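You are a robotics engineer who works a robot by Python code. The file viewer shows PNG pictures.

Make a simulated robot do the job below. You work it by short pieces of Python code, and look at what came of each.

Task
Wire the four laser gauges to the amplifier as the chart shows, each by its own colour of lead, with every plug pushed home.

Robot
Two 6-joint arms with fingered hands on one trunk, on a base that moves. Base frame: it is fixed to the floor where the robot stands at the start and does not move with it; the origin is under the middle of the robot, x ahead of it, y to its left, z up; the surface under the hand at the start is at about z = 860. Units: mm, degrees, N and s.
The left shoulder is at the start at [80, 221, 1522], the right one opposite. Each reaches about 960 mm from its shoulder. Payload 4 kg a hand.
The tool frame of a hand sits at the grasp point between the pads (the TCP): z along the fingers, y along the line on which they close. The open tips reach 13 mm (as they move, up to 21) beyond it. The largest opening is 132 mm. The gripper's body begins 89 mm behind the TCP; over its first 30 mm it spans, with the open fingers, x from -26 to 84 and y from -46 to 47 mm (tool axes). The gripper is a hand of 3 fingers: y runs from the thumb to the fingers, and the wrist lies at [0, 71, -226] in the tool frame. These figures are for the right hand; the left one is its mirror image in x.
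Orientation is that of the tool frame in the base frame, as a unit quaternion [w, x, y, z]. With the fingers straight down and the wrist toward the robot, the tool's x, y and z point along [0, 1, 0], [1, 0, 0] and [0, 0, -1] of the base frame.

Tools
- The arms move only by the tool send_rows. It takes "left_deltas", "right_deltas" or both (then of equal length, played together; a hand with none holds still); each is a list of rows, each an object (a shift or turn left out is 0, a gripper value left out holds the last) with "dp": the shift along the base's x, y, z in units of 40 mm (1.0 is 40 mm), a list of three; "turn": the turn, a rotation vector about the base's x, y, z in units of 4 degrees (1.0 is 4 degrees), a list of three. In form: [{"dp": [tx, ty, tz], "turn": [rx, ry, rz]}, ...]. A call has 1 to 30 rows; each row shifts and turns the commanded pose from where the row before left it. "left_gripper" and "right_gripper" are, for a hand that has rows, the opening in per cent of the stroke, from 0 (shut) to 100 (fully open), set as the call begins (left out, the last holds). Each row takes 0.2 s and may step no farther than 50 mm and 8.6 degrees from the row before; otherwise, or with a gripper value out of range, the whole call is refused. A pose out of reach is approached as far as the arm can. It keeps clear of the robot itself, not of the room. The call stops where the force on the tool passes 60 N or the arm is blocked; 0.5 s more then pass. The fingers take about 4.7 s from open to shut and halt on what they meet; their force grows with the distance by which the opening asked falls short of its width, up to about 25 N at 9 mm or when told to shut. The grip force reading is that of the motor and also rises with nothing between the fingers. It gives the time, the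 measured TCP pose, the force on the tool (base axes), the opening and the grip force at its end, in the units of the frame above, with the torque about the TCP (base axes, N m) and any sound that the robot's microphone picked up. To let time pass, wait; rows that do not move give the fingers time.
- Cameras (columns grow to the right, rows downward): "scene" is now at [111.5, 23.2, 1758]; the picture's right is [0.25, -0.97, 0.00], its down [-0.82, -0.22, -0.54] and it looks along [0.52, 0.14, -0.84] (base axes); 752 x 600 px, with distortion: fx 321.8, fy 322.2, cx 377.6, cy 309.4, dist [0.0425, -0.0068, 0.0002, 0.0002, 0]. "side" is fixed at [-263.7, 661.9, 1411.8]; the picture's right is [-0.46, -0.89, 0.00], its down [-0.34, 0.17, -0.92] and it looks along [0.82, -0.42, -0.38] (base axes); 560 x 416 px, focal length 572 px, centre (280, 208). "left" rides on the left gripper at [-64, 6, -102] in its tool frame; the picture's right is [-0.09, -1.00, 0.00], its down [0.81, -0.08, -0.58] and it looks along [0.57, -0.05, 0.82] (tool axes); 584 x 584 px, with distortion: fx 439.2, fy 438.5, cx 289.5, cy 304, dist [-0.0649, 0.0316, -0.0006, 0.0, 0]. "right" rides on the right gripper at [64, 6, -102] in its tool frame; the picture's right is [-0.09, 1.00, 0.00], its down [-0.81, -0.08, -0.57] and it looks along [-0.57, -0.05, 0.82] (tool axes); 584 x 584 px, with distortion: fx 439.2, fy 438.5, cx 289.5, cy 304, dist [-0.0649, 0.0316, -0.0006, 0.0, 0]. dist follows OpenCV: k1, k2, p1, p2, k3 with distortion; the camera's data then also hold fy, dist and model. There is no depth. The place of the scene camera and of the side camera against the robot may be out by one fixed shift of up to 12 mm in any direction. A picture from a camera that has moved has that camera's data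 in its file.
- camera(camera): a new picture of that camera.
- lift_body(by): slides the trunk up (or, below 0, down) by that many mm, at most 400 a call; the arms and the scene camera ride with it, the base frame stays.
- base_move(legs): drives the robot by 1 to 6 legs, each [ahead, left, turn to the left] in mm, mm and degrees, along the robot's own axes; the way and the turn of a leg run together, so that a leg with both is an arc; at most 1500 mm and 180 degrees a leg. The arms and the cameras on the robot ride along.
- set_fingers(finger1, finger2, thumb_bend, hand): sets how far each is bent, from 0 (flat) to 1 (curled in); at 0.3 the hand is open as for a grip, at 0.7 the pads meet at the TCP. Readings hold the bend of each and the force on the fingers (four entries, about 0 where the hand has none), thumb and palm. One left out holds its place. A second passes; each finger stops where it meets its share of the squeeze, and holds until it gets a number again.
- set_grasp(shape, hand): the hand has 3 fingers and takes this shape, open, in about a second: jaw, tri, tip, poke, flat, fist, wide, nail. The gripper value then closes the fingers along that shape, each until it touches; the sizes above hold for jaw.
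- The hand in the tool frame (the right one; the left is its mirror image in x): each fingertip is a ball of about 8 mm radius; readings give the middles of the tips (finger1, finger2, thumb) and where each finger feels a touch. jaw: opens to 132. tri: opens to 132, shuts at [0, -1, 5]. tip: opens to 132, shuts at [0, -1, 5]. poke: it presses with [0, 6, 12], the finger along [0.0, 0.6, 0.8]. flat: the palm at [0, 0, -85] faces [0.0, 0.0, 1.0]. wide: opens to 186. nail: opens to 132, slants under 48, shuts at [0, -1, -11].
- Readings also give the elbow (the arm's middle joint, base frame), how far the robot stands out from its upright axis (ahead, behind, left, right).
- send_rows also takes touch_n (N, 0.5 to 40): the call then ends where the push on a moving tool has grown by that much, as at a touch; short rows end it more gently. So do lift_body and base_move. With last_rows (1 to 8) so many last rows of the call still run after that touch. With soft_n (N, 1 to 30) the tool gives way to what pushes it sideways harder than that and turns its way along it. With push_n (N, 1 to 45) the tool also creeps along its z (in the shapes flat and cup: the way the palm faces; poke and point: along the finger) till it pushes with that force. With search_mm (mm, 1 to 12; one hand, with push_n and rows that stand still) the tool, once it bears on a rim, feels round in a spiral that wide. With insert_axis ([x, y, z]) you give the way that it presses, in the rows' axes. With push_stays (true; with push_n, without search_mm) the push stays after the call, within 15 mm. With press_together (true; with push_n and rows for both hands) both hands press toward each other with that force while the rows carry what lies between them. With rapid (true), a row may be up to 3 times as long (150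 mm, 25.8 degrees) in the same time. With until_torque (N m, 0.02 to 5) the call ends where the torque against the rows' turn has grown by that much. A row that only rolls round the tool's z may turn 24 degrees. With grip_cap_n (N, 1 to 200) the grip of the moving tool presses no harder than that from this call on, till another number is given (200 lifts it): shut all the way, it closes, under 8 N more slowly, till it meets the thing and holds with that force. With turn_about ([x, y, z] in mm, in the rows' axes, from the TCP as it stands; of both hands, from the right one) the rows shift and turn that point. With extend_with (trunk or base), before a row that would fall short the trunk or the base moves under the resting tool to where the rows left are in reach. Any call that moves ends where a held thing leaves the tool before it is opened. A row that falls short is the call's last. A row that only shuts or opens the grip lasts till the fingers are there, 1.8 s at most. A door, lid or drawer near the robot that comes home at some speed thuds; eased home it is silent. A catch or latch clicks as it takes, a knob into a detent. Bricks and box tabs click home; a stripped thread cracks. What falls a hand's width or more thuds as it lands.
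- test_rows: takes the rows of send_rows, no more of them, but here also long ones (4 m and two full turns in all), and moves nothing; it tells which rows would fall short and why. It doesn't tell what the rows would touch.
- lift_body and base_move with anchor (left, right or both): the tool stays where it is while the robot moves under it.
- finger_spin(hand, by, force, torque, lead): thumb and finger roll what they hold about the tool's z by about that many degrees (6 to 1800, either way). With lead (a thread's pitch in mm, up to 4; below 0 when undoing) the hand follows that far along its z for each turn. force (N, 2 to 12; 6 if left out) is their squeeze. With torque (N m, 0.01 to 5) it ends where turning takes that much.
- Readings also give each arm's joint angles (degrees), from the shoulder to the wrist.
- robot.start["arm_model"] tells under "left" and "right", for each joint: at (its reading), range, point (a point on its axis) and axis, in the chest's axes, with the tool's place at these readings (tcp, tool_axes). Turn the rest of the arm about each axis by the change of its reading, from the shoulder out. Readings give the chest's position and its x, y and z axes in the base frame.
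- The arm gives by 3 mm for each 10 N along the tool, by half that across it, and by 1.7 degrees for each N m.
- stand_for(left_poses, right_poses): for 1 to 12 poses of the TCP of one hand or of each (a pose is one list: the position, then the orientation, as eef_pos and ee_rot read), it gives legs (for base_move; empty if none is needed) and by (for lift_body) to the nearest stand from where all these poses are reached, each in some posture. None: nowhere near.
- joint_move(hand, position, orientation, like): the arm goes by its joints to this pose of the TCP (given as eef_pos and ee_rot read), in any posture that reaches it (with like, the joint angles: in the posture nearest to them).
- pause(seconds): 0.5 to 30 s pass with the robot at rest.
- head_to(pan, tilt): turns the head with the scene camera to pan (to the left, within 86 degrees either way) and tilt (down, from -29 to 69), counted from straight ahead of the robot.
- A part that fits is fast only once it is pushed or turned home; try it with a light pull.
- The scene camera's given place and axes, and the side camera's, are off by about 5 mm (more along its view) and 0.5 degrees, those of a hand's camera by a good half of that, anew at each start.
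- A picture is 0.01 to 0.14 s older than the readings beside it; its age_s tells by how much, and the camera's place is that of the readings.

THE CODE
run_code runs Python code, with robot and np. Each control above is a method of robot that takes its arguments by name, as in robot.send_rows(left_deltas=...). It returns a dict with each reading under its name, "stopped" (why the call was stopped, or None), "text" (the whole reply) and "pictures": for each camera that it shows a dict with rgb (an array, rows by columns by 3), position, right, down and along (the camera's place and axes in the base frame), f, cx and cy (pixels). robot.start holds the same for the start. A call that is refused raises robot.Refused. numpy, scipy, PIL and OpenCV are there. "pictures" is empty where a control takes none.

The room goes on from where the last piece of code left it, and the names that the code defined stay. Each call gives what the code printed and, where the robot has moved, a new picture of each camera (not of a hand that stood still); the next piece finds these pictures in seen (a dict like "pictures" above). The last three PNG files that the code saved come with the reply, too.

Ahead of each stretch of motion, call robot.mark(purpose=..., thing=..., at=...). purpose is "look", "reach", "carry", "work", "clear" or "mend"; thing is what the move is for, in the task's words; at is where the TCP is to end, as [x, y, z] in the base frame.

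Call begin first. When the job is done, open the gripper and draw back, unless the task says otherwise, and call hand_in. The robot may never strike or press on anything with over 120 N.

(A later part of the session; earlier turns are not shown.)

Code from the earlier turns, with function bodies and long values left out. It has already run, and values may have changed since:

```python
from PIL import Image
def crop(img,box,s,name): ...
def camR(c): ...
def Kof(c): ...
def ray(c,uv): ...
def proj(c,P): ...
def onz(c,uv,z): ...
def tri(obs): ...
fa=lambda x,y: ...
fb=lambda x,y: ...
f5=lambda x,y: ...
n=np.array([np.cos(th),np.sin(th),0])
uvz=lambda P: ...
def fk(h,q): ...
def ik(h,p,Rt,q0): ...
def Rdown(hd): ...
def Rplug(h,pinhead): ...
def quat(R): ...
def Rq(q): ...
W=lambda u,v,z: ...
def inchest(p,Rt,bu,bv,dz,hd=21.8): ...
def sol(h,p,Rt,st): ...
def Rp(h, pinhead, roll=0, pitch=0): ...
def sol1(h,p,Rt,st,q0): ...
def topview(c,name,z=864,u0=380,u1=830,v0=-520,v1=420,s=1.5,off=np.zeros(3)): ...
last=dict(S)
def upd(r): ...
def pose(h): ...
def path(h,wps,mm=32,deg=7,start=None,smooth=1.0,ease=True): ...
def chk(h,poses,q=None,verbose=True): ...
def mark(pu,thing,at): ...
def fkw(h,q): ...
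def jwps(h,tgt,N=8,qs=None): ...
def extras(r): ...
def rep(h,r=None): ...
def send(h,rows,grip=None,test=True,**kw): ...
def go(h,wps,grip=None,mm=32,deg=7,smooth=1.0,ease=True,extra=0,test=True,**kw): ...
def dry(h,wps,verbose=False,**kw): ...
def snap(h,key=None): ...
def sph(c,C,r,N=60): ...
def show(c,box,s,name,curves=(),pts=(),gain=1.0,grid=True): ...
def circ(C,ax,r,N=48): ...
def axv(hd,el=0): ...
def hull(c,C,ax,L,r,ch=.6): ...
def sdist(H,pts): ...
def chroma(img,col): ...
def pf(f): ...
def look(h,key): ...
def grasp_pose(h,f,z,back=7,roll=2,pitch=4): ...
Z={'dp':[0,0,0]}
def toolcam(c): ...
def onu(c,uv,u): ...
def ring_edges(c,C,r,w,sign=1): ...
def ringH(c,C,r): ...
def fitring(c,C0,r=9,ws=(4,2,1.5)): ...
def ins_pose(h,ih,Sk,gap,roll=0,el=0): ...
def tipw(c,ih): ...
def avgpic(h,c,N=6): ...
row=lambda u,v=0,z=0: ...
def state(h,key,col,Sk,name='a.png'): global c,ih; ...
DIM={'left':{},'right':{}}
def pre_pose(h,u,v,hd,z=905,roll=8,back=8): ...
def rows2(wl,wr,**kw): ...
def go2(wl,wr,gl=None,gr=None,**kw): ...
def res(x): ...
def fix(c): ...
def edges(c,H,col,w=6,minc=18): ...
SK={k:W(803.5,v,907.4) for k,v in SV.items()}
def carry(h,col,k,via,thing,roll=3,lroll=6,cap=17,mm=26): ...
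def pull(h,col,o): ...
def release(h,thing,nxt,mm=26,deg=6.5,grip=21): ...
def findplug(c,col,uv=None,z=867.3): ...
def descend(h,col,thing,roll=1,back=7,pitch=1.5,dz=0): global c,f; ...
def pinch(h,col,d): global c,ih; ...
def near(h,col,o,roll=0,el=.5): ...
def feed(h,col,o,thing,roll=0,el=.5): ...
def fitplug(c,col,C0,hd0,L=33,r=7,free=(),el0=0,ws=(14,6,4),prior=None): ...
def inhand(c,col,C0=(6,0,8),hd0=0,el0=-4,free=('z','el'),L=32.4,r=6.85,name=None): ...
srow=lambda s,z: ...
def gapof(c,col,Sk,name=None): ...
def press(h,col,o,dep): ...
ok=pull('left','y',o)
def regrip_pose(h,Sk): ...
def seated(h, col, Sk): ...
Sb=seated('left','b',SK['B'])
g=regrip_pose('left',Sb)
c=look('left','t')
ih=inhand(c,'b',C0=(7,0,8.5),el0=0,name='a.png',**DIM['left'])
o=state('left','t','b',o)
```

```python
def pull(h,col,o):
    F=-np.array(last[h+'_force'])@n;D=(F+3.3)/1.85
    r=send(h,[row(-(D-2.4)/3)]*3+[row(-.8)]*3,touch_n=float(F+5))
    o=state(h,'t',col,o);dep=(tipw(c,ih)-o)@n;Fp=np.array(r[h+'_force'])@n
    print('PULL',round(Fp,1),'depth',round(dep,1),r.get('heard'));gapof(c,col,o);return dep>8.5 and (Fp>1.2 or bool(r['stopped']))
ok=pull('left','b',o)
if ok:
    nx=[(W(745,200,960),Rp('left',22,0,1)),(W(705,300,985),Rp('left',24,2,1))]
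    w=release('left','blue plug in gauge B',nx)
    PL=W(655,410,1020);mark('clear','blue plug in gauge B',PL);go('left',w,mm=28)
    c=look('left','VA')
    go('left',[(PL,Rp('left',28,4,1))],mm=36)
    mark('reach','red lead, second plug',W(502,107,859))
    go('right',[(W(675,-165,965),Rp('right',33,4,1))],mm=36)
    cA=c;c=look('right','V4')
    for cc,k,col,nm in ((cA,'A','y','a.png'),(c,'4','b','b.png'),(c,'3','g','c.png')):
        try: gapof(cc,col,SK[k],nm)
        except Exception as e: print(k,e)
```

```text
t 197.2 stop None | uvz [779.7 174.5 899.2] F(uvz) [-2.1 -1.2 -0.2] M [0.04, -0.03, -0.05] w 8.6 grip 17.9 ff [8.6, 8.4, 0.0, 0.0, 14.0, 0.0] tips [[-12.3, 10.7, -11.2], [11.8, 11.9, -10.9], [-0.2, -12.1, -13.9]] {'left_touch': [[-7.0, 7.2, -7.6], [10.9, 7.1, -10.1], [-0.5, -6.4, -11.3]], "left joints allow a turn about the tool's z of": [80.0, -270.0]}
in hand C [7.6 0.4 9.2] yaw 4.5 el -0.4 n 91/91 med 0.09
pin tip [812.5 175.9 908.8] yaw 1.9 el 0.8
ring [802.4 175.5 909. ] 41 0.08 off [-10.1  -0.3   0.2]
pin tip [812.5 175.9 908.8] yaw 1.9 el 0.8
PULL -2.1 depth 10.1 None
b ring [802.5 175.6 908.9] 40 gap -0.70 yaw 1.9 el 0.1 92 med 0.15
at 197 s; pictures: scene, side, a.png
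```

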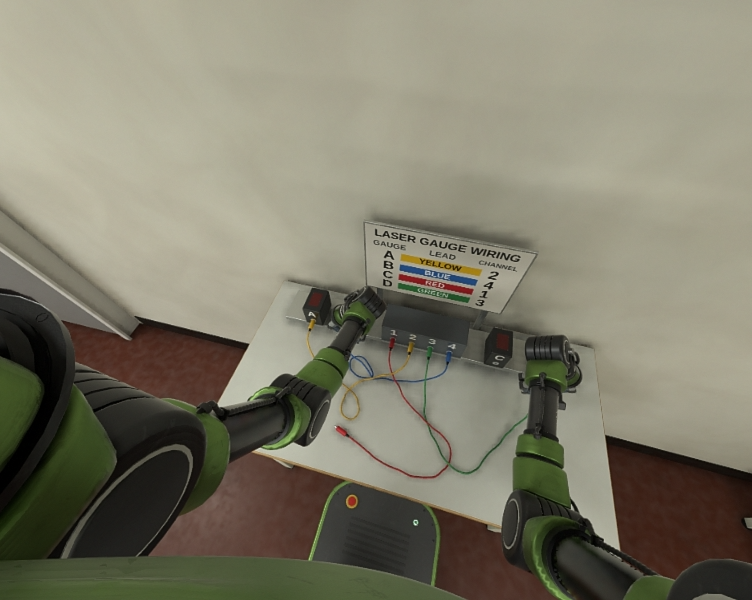

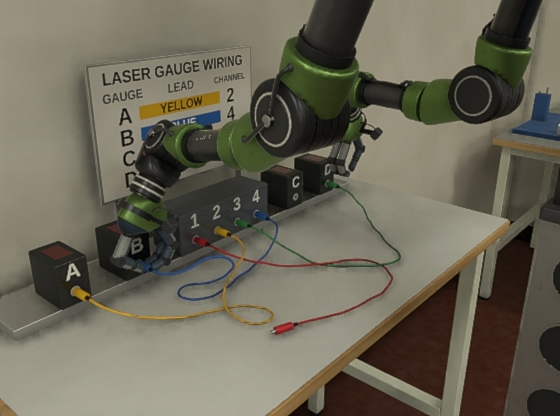

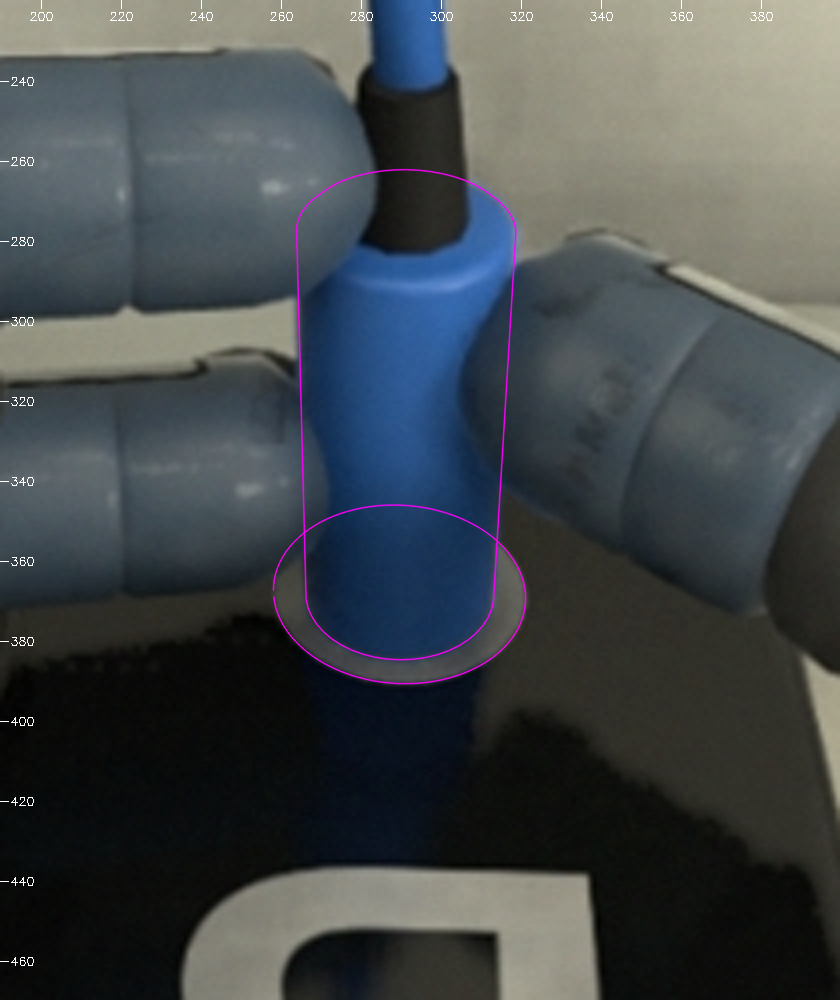

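```python
r=send('left',[row(-1)]*3,touch_n=6);o=state('left','t','b',o);gapof(c,'b',o)
if (tipw(c,ih)-o)@n>9:
    nx=[(W(745,200,960),Rp('left',22,0,1)),(W(705,300,985),Rp('left',24,2,1))]
    w=release('left','blue plug in gauge B',nx)
    PL=W(655,410,1020);mark('clear','blue plug in gauge B',PL);go('left',w,mm=28)
    c=look('left','VA')
    go('left',[(PL,Rp('left',28,4,1))],mm=36)
    mark('reach','red lead, second plug',W(502,107,859))
    go('right',[(W(675,-165,965),Rp('right',33,4,1))],mm=36)
    cA=c;c=look('right','V4')
    for cc,k,col,nm in ((cA,'A','y','a.png'),(c,'4','b','b.png'),(c,'3','g','c.png')):
        try: gapof(cc,col,SK[k],nm)
        except Exception as e: print(k,e)
```

```text
t 198.2 stop None | uvz [778.9 175.2 897. ] F(uvz) [ 4.1 -0.9  0.3] M [0.0, 0.06, 0.0] w 8.4 grip 17.8 ff [7.5, 8.3, 0.0, 0.0, 13.6, 0.1] tips [[-12.3, 10.7, -11.2], [11.8, 11.9, -10.9], [0.1, -11.8, -13.0]] {'left_touch': [[-8.0, 6.1, -7.8], [12.3, 7.2, -9.9], [-0.7, -6.4, -11.0]], "left joints allow a turn about the tool's z of": [80.0, -270.0]}
in hand C [8.2 0.5 9.3] yaw 4.7 el -0.2 n 92/92 med 0.11
pin tip [812.2 175.9 907.4] yaw 2.0 el 1.0
ring [802.3 175.6 907.5] 41 0.09 off [-9.9 -0.3  0. ]
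b ring [802.3 175.6 907.5] 41 gap -0.63 yaw 2.1 el 0.5 91 med 0.14
pin tip [812.2 175.9 907.4] yaw 2.0 el 1.0
t 201.0 stop None | uvz [779.  174.6 897.4] F(uvz) [-0.2  0.4 -0.3] M [0.02, 0.02, 0.03] w 27.5 grip 0.2 ff [0.1, 0.0, 0.1, 0.1, 0.0, 0.0] tips [[-12.0, 21.6, -10.7], [11.6, 22.7, -11.2], [0.0, -23.2, -12.0]] {'left_mean force': [0.42, -0.23, 0.06], 'right_mean force': [-0.09, -0.05, -0.03], "left joints allow a turn about the tool's z of": [80.0, -270.0]}
t 203.2 stop None | uvz [703.5 302.1 983.6] F(uvz) [-0.2 -0.2 -0.3] M [0.01, -0.02, 0.0] w 27.5 grip 0.1 ff [0.0, 0.1, 0.0, 0.0, 0.0, 0.0] tips [[-12.0, 21.6, -10.7], [11.6, 22.7, -11.2], [0.0, -23.2, -12.0]] {"left joints allow a turn about the tool's z of": [60.0, -40.0]}
t 204.7 stop None | uvz [ 653.5  407.  1021.5] F(uvz) [-0.   0.2  0. ] M [-0.03, -0.01, 0.01] w 27.5 grip 0.1 ff [0.0, 0.1, 0.0, 0.0, 0.0, 0.1] tips [[-12.0, 21.6, -10.7], [11.6, 22.7, -11.2], [0.0, -23.2, -12.0]] {"left joints allow a turn about the tool's z of": [50.0, -40.0]}
t 206.8 stop None | uvz [ 674.6 -162.7  966.2] F(uvz) [-0.6  0.  -0.5] M [-0.03, 0.0, 0.02] w 26.9 grip 0.0 ff [0.0, 0.0, 0.0, 0.0, 0.1, 0.0] tips [[11.6, 21.9, -10.0], [-12.0, 22.6, -11.0], [-0.3, -23.1, -12.1]] {"right joints allow a turn about the tool's z of": [20.0, -80.0]}
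y ring [802.6 306.8 907.5] 19 gap 0.09 yaw 2.4 el 0.3 96 med 0.17
b ring [ 803.5 -144.1  907.4] 45 gap 0.34 yaw -0.9 el 1.9 95 med 0.17
g ring [802.4 -84.1 908.2] 47 gap 0.30 yaw 1.6 el -1.7 90 med 0.13
at 207 s; pictures: scene, right, left, side, a.png, b.png, c.png
```

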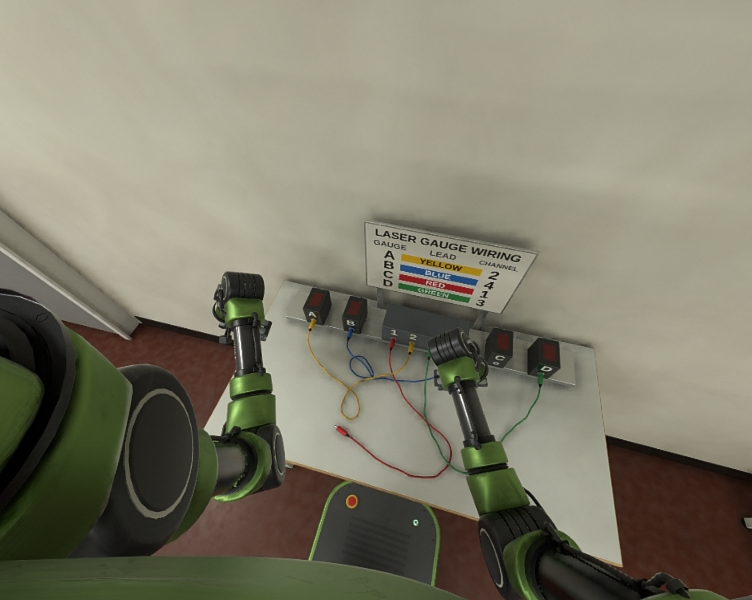

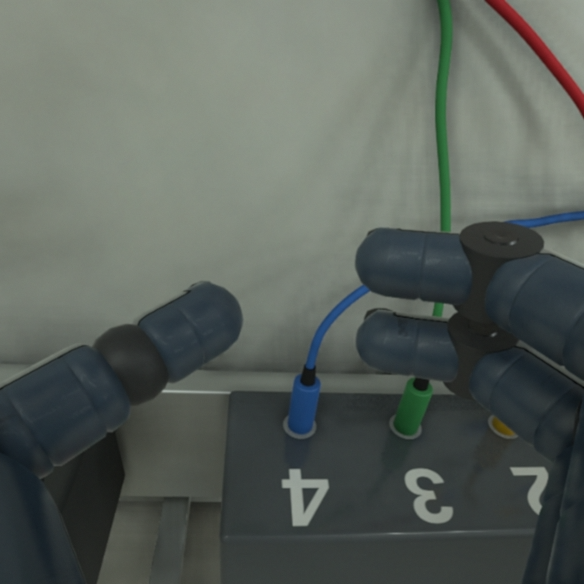

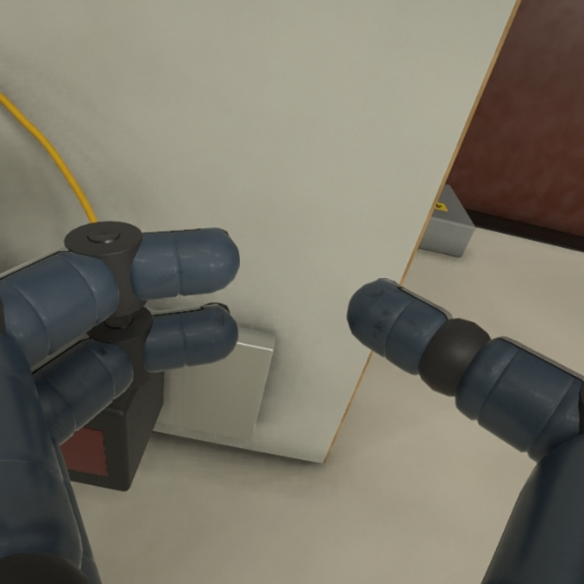

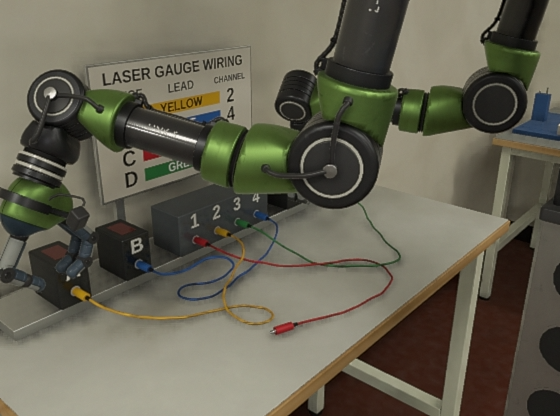

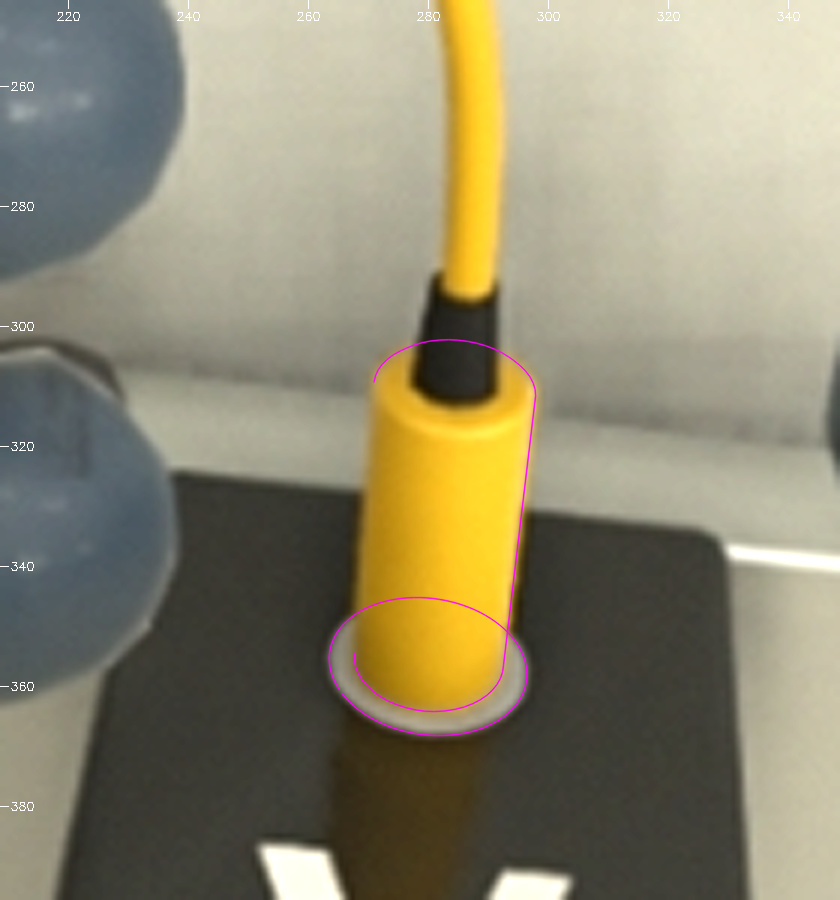

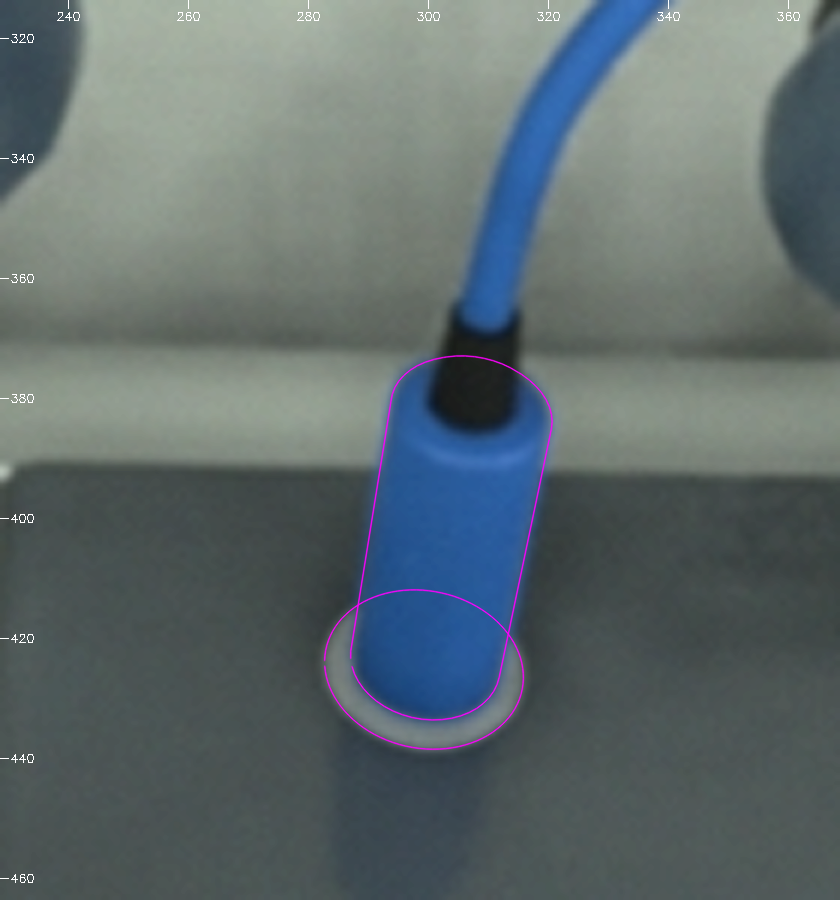

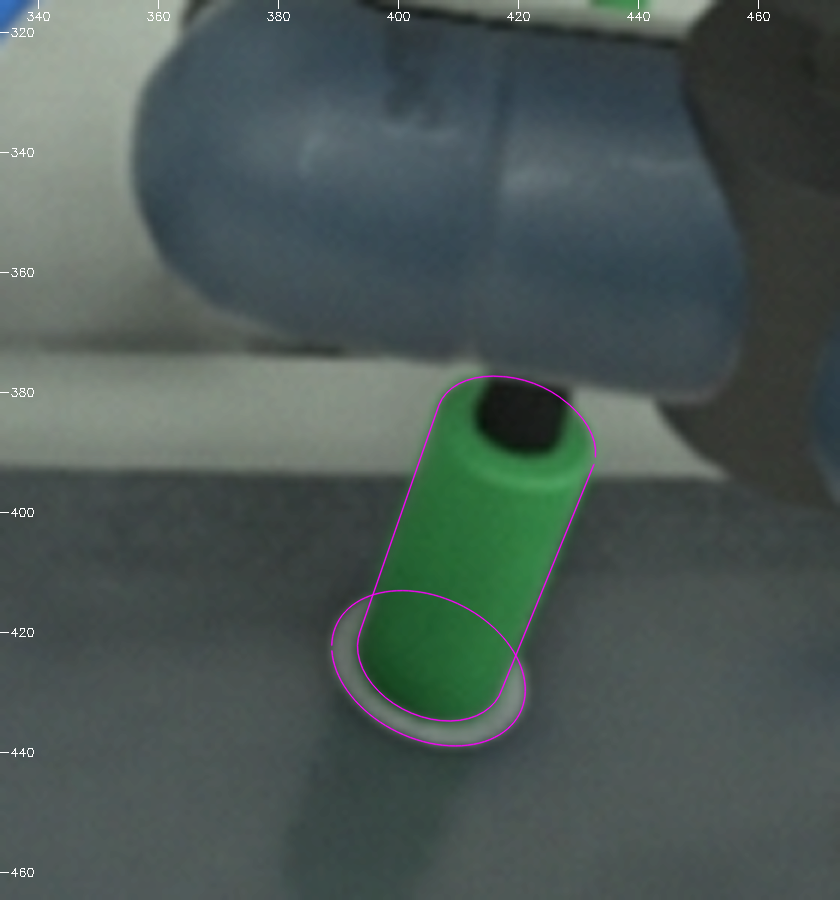

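```python
w=[(W(575,-5,955),Rp('right',65,3,1)),pre_pose('right',504,114,91,906,1.5,7)]
go('right',w,mm=30,deg=6.5)
d=descend('right','r','red lead, second plug',back=6.7,roll=1)
print(pinch('right','r',d))
```

```text
t 210.8 stop None | uvz [500.9 107.4 894.2] F(uvz) [-0.8 -0.6  0.2] M [0.02, 0.0, -0.01] w 26.9 grip 0.1 ff [0.0, 0.1, 0.0, 0.0, 0.0, 0.1] tips [[11.6, 21.9, -10.0], [-12.0, 22.6, -11.0], [-0.3, -23.1, -12.1]] {"right joints allow a turn about the tool's z of": [270.0, -70.0]}
C [504.2 110.9 867.3] hd 92.7 el 0.0 L 32.64 r 6.95 n 168/168 med 0.09
t 212.1 stop None | uvz [501.2 103.6 861.9] F(uvz) [-0.4  0.9  0.8] M [0.01, 0.0, -0.04] w 26.9 grip 0.1 ff [0.1, 0.0, 0.1, 0.1, 0.0, 0.0] tips [[11.6, 21.9, -10.0], [-12.0, 22.6, -11.0], [-0.3, -23.1, -12.1]] {"right joints allow a turn about the tool's z of": [270.0, -70.0]}
C [504.1 111.2 867.3] hd 92.6 el 0.0 L 32.78 r 6.97 n 192/192 med 0.13
rest [0.1 2.1 0.2]
t 213.3 stop None | uvz [502.2 106.  856.5] F(uvz) [0.7 0.2 3. ] M [-0.02, -0.06, -0.04] w 27.0 grip 0.0 ff [0.1, 0.1, 0.1, 0.0, 2.8, 0.0] tips [[11.6, 21.9, -10.0], [-12.0, 22.6, -11.0], [0.4, -21.8, -11.8]] {'left_mean force': [0.04, -0.03, 0.1], 'right_mean force': [-0.2, 0.32, 0.77], 'right_touch': [None, None, [5.0, -21.2, -1.0]], "right joints allow a turn about the tool's z of": [270.0, -70.0]}
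t 215.0 stop None | uvz [501.5 104.9 857.3] F(uvz) [-0.6  0.4  1.7] M [0.0, -0.01, 0.0] w 9.8 grip 3.8 ff [2.0, 1.9, 0.0, 0.0, 5.2, 0.0] tips [[12.1, 13.7, -11.5], [-12.2, 12.5, -10.8], [-0.1, -13.1, -13.6]] {'left_mean force': [-0.07, 0.05, 0.05], 'right_mean force': [0.46, 0.65, 1.96], 'right_touch': [[7.7, 7.4, -9.8], [-10.9, 5.3, -9.8], [0.8, -8.2, -9.0]], "right joints allow a turn about the tool's z of": [270.0, -70.0]}
in hand C [ 6.7 -0.8  9.1] yaw -2.2 el -1.7 n 103/103 med 0.12
True
at 215 s; pictures: scene, right, side, a.png
```

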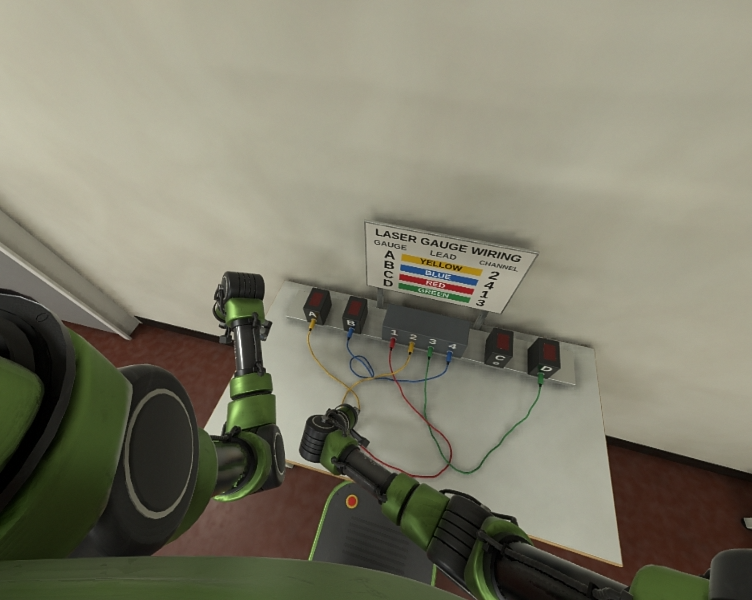

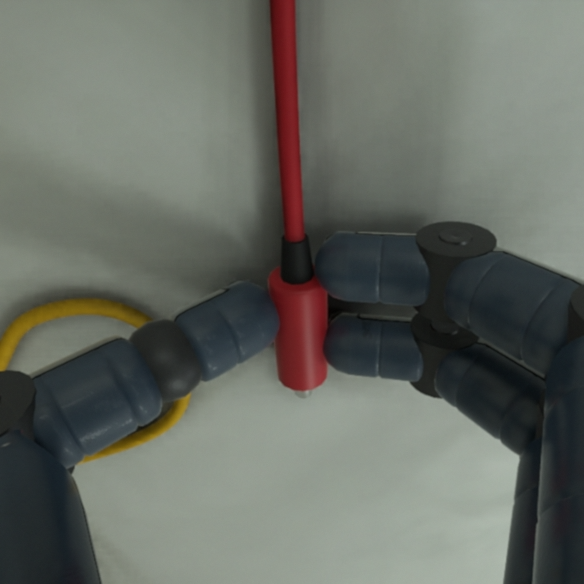

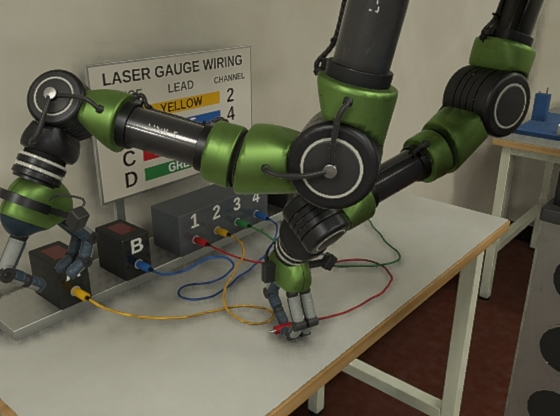

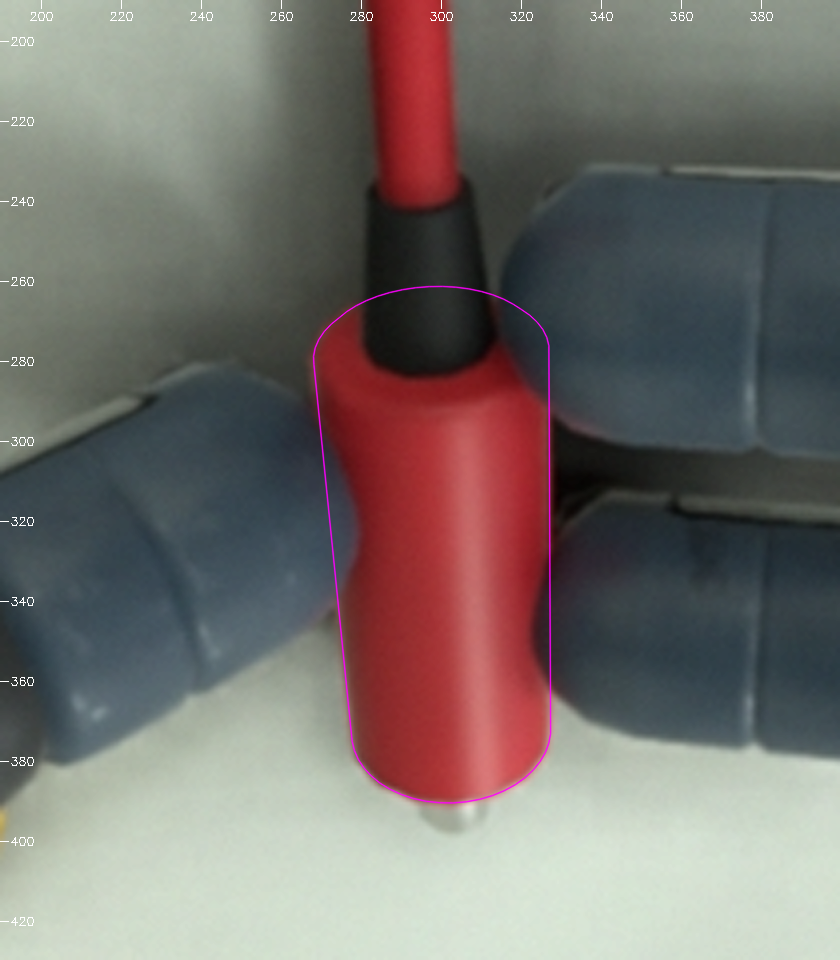

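```python
DIM['right']=dict(L=32.6,r=6.93)
o=carry('right','r','C',[(W(545,20,945),Rp('right',78,1,1)),(W(660,-200,955),Rp('right',38,1,1))],'red plug to gauge C',roll=0,lroll=1,cap=12,mm=28)
if np.linalg.norm(o-SK['C'])<8 and abs(ih['el'])<10 and np.linalg.norm(last['right_force'])<3: o=near('right','r',o)
```

```text
22 [ -7.7  20.6   0.   54.6 -40.6 -81.  -75.4]
t 219.9 stop None | uvz [ 741.4 -285.5  901.1] F(uvz) [-0.6  1.1  0.1] M [-0.01, 0.0, 0.0] w 8.4 grip 8.0 ff [3.8, 3.7, 0.0, 0.0, 7.5, 0.1] tips [[12.2, 12.0, -11.6], [-12.2, 11.7, -10.7], [-0.1, -13.1, -13.6]] {'right_touch': [[7.2, 8.5, -10.2], [-11.2, 6.8, -10.1], [-0.5, -6.4, -11.5]], "right joints allow a turn about the tool's z of": [260.0, -80.0]}
in hand C [ 7.6 -1.3  8.3] yaw -5.9 el 0.4 n 102/102 med 0.17
pin tip [ 774.  -287.2  909.7] yaw -3.6 el 2.0
ring [ 803.2 -285.8  908. ] 72 0.08 off [29.2  1.4 -1.7]
pin tip [ 774.  -287.2  909.7] yaw -3.6 el 2.0
t 221.1 stop None | uvz [ 765.6 -285.8  900.1] F(uvz) [-1.3 -0.9 -0.7] M [0.01, 0.03, -0.04] w 8.5 grip 8.7 ff [3.7, 3.7, 0.0, 0.0, 7.3, 0.0] tips [[12.2, 12.0, -11.6], [-12.2, 11.7, -10.7], [-0.4, -13.4, -12.1]] {'right_touch': [[6.9, 7.0, -10.4], [-10.5, 6.8, -10.4], [-2.4, -7.0, -10.3]], "right joints allow a turn about the tool's z of": [270.0, -70.0]}
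in hand C [ 7.1 -1.3  8.8] yaw -6.0 el 0.2 n 103/103 med 0.14
pin tip [ 797.8 -286.6  909.7] yaw -0.4 el 0.5
ring [ 803.5 -286.2  908.9] 59 0.08 off [ 5.7  0.4 -0.9]
at 221 s; pictures: scene, right, side, a.png
```

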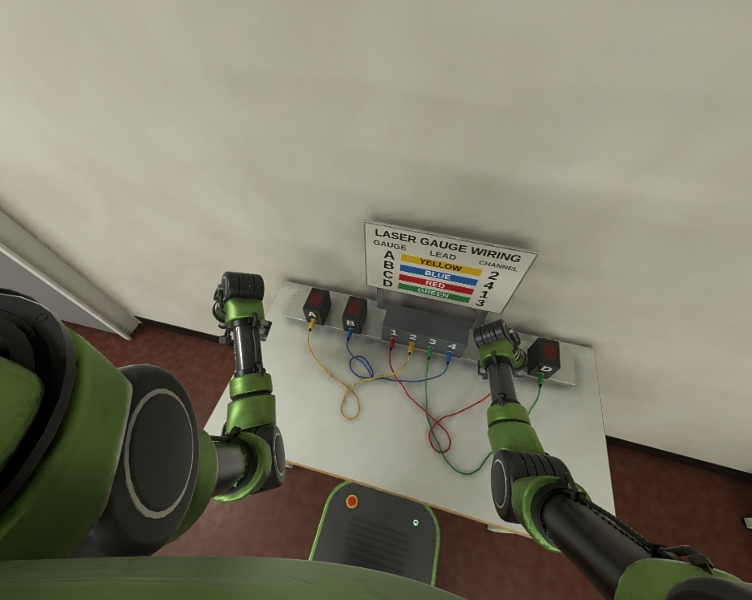

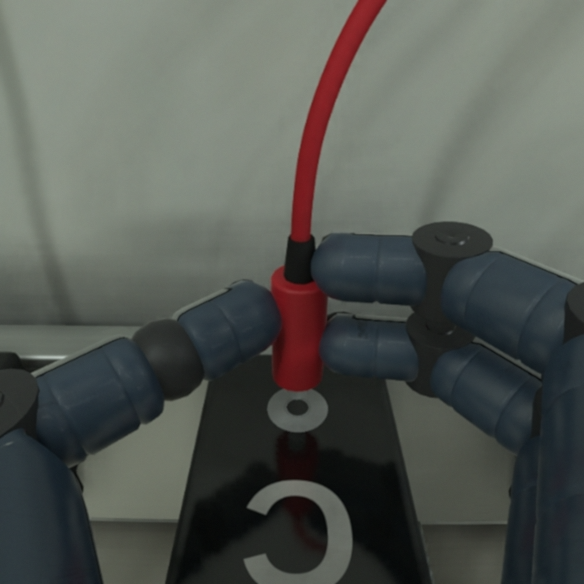

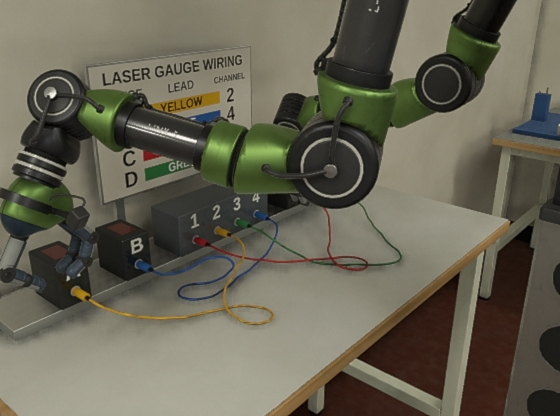

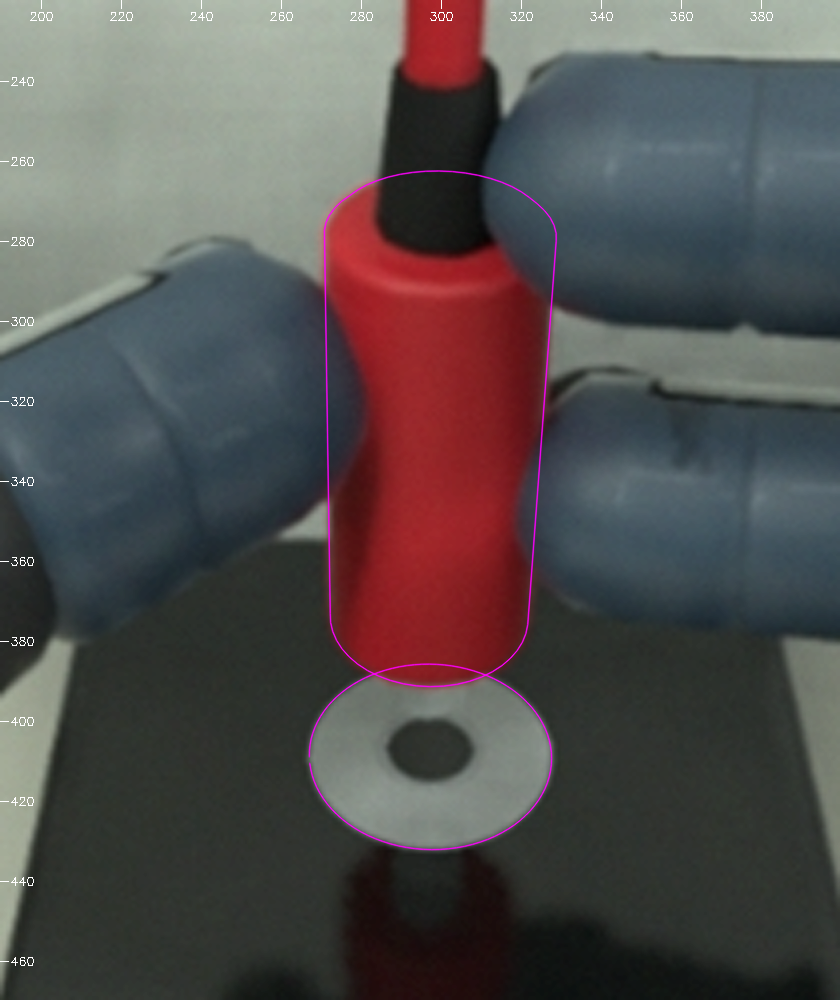

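```python
o,dep=feed('right','r',o,'red plug into gauge C')
if dep>2.5:
    o,dep,r=press('right','r',o,dep);gapof(c,'r',o)
```

```text
pin tip [ 797.8 -286.6  909.7] yaw -0.4 el 0.5
t 223.3 stop stopped in row 6 (right hand): the force on the tool changed by as much as was asked; the commanded pose now lies on the row's line, as far along as the tool got | uvz [ 775.8 -285.   899.7] F(uvz) [-1.8 -0.6  0.1] M [0.02, 0.02, -0.03] w 8.4 grip 12.1 ff [5.7, 4.4, 0.0, 0.0, 9.8, 0.0] tips [[12.2, 12.0, -11.6], [-12.2, 11.7, -10.7], [0.8, -12.4, -12.6]] {'right_touch': [[8.2, 6.7, -9.8], [-10.8, 5.6, -9.6], [-0.9, -6.0, -11.0]], "right joints allow a turn about the tool's z of": [270.0, -70.0], 'stopped in row 6 (right hand)': "the force on the tool changed by as much as was asked; the commanded pose now lies on the row's line, as far along as the tool got"}
in hand C [ 7.3 -1.3  8.6] yaw -6.4 el 0.2 n 98/98 med 0.15
pin tip [ 807.9 -285.7  908. ] yaw -0.2 el 0.6
ring [ 803.3 -285.8  908.8] 50 0.08 off [-4.6 -0.   0.8]
pin tip [ 807.9 -285.7  908. ] yaw -0.2 el 0.6
depth 4.6
t 225.6 stop None | uvz [ 781.5 -285.   898.6] F(uvz) [-12.6   0.3   1.2] M [0.05, -0.11, -0.01] w 8.4 grip 17.7 ff [11.8, 7.4, 0.0, 0.0, 13.8, 0.1] tips [[12.2, 12.0, -11.6], [-12.2, 11.7, -10.7], [0.8, -12.4, -12.6]] {'right_touch': [[7.8, 7.3, -9.6], [-11.8, 5.6, -9.6], [-1.2, -5.5, -10.4]], "right joints allow a turn about the tool's z of": [70.0, -70.0], 'heard': 'snap'}
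in hand C [ 7.  -0.9  8.5] yaw -6.0 el 0.9 n 94/94 med 0.17
pin tip [ 814.6 -285.2  907.1] yaw 0.2 el 1.2
ring [ 803.8 -285.3  908.1] 41 0.08 off [-10.8  -0.1   0.9]
pin tip [ 814.6 -285.2  907.1] yaw 0.2 el 1.2
depth 10.8 heard snap
r ring [ 803.8 -285.3  908.1] 41 gap -0.66 yaw 0.2 el 0.0 97 med 0.19
at 226 s; pictures: scene, right, side, a.png
```

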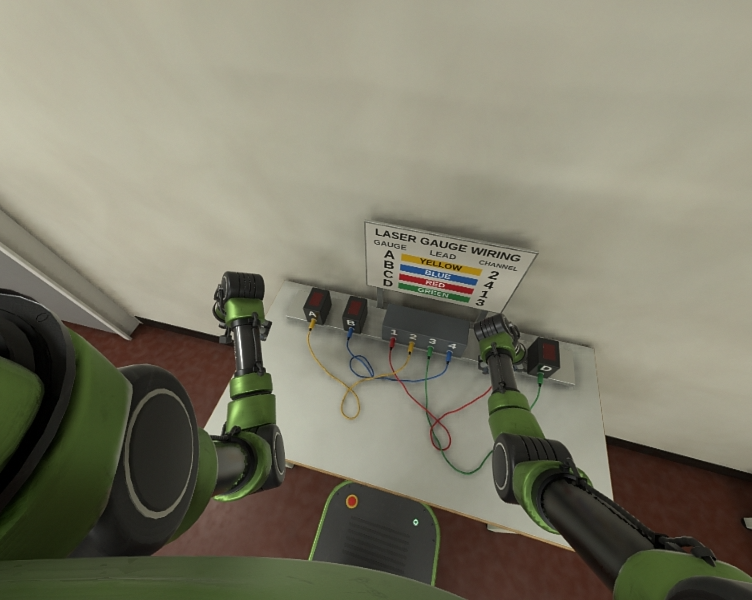

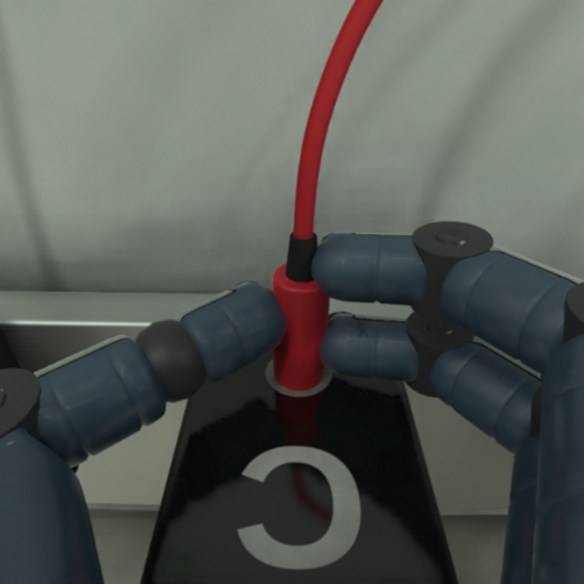

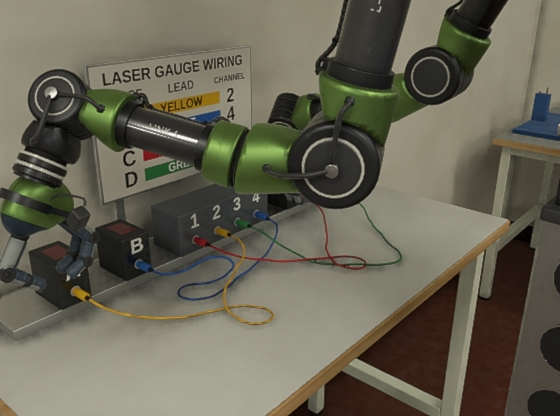

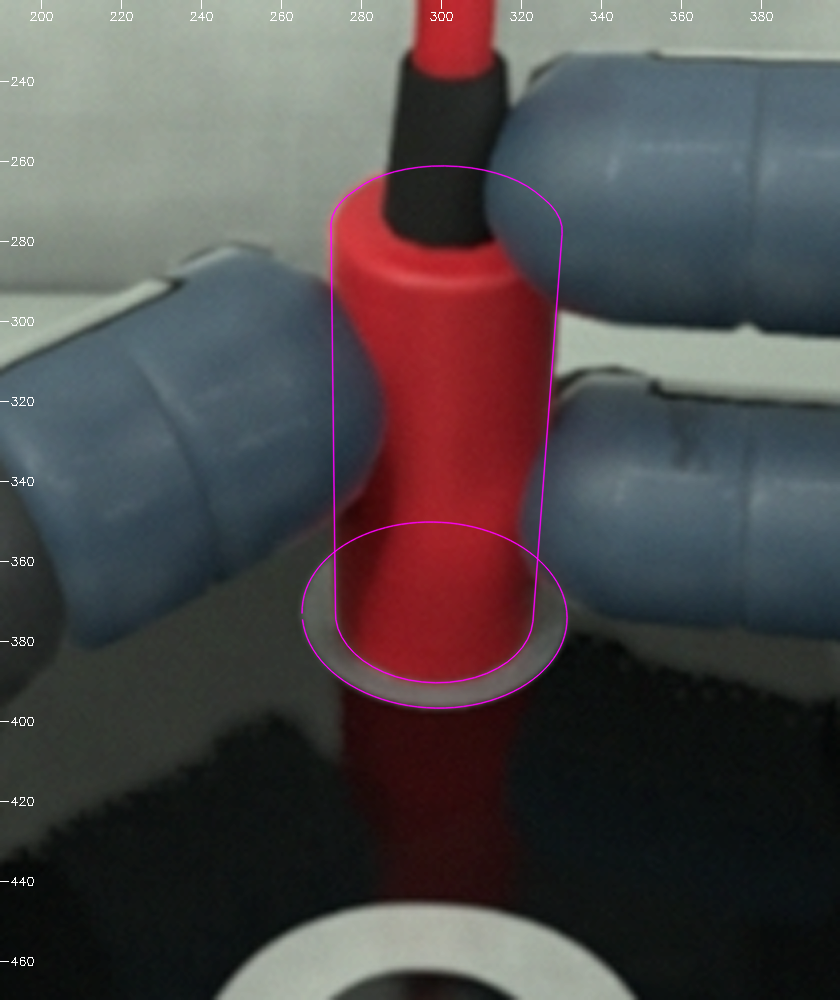

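```python
F=12.6;D=(F+4.2)/1.75
r=send('right',[row(-(D-2.4)/3)]*3+[row(-.8)]*3,touch_n=F+5)
o=state('right','t','r',o);gapof(c,'r',o);Fp=np.array(r['right_force'])@n;print('pull',Fp)
if (tipw(c,ih)-o)@n>9 and (Fp>1.2 or r['stopped']):
    PR=W(640,-470,1025)
    w=release('right','red plug in gauge C',[(W(745,-300,960),Rp('right',23,0,1)),(W(700,-405,990),Rp('right',20,2,1))])
    mark('clear','red plug in gauge C',PR);go('right',w,mm=28)
    c=look('right','VD');Image.fromarray(c['rgb']).save('b.png')
    try: gapof(c,'g',SK['D'])
    except Exception as e: print(e)
    rows,_=path('right',[(PR,Rp('right',18,4,1))],mm=20)
    print(robot.test_rows(right_deltas=rows)['text'][:60])
    r=upd(robot.send_rows(right_deltas=rows,left_deltas=[Z]*len(rows),right_gripper=50,left_gripper=50));rep('right',r);rep('left',r)
    crop(snap('scene')['rgb'],(270,200,600,500),4,'c.png');crop(snap('side')['rgb'],(0,40,440,340),3,'a.png')
```

```text
t 227.5 stop None | uvz [ 781.  -285.6  899.6] F(uvz) [ 3.8 -0.9 -1.3] M [-0.03, -0.01, -0.01] w 7.5 grip 17.6 ff [7.9, 6.6, 0.0, 0.0, 13.4, 0.1] tips [[12.3, 11.0, -10.5], [-12.4, 11.5, -11.1], [0.8, -12.4, -12.6]] {'right_touch': [[8.4, 7.0, -8.0], [-11.6, 6.2, -10.1], [-1.5, -6.0, -11.2]], "right joints allow a turn about the tool's z of": [270.0, -70.0]}
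in hand C [ 7.8 -1.3  8. ] yaw -6.1 el -0.2 n 97/97 med 0.14
pin tip [ 814.4 -285.4  907.4] yaw 0.0 el 0.2
ring [ 803.7 -285.4  908.4] 41 0.07 off [-10.7  -0.    1. ]
r ring [ 803.7 -285.4  908.4] 41 gap -0.65 yaw 0.0 el -0.9 97 med 0.14
pull 3.7510668434776124
pin tip [ 814.4 -285.4  907.4] yaw 0.0 el 0.2
t 228.7 stop None | uvz [ 779.1 -285.5  900.6] F(uvz) [-0.1  0.5  0.7] M [0.0, 0.03, 0.03] w 27.1 grip 0.1 ff [0.0, 0.0, 0.0, 0.0, 0.0, 0.1] tips [[12.1, 22.4, -10.6], [-12.0, 21.0, -11.3], [0.0, -23.2, -11.6]] {'left_mean force': [-0.29, 0.11, 0.0], 'right_mean force': [0.98, 0.71, -0.52], "right joints allow a turn about the tool's z of": [270.0, -70.0]}
t 231.7 stop None | uvz [ 700.4 -405.5  989.5] F(uvz) [-0.6  0.   0. ] M [-0.02, 0.01, 0.0] w 27.5 grip 0.1 ff [0.0, 0.0, 0.0, 0.0, 0.0, 0.0] tips [[12.1, 22.4, -10.6], [-12.0, 21.0, -11.3], [0.0, -23.2, -11.6]] {"right joints allow a turn about the tool's z of": [40.0, -60.0]}
g ring [ 801.1 -413.8  911. ] 47 gap 0.59 yaw -3.8 el -2.2 95 med 0.25
every row is in reach
right fingertips at the last pose, as 
t 233.3 stop None | uvz [ 641.2 -470.1 1025.1] F(uvz) [-1.1  0.3 -1. ] M [0.04, 0.02, -0.01] w 66.1 grip 0.0 ff [0.0, 0.1, 0.0, 0.1, 0.0, 0.0] tips [[11.9, 41.4, 1.5], [-12.7, 41.0, 0.7], [-0.3, -41.7, -0.8]] {"left joints allow a turn about the tool's z of": [50.0, -40.0], "right joints allow a turn about the tool's z of": [40.0, -50.0]}
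t 233.3 stop None | uvz [ 652.6  408.7 1020.7] F(uvz) [-0.7 -0.1  0.6] M [-0.04, -0.02, -0.02] w 65.9 grip 0.1 ff [0.0, 0.0, 0.0, 0.1, 0.1, 0.0] tips [[-11.9, 40.9, 0.9], [11.7, 40.9, 0.6], [-0.4, -42.3, -0.2]] {"left joints allow a turn about the tool's z of": [50.0, -40.0], "right joints allow a turn about the tool's z of": [40.0, -50.0]}
at 233 s; pictures: scene, right, left, side, b.png, c.png, a.png
```

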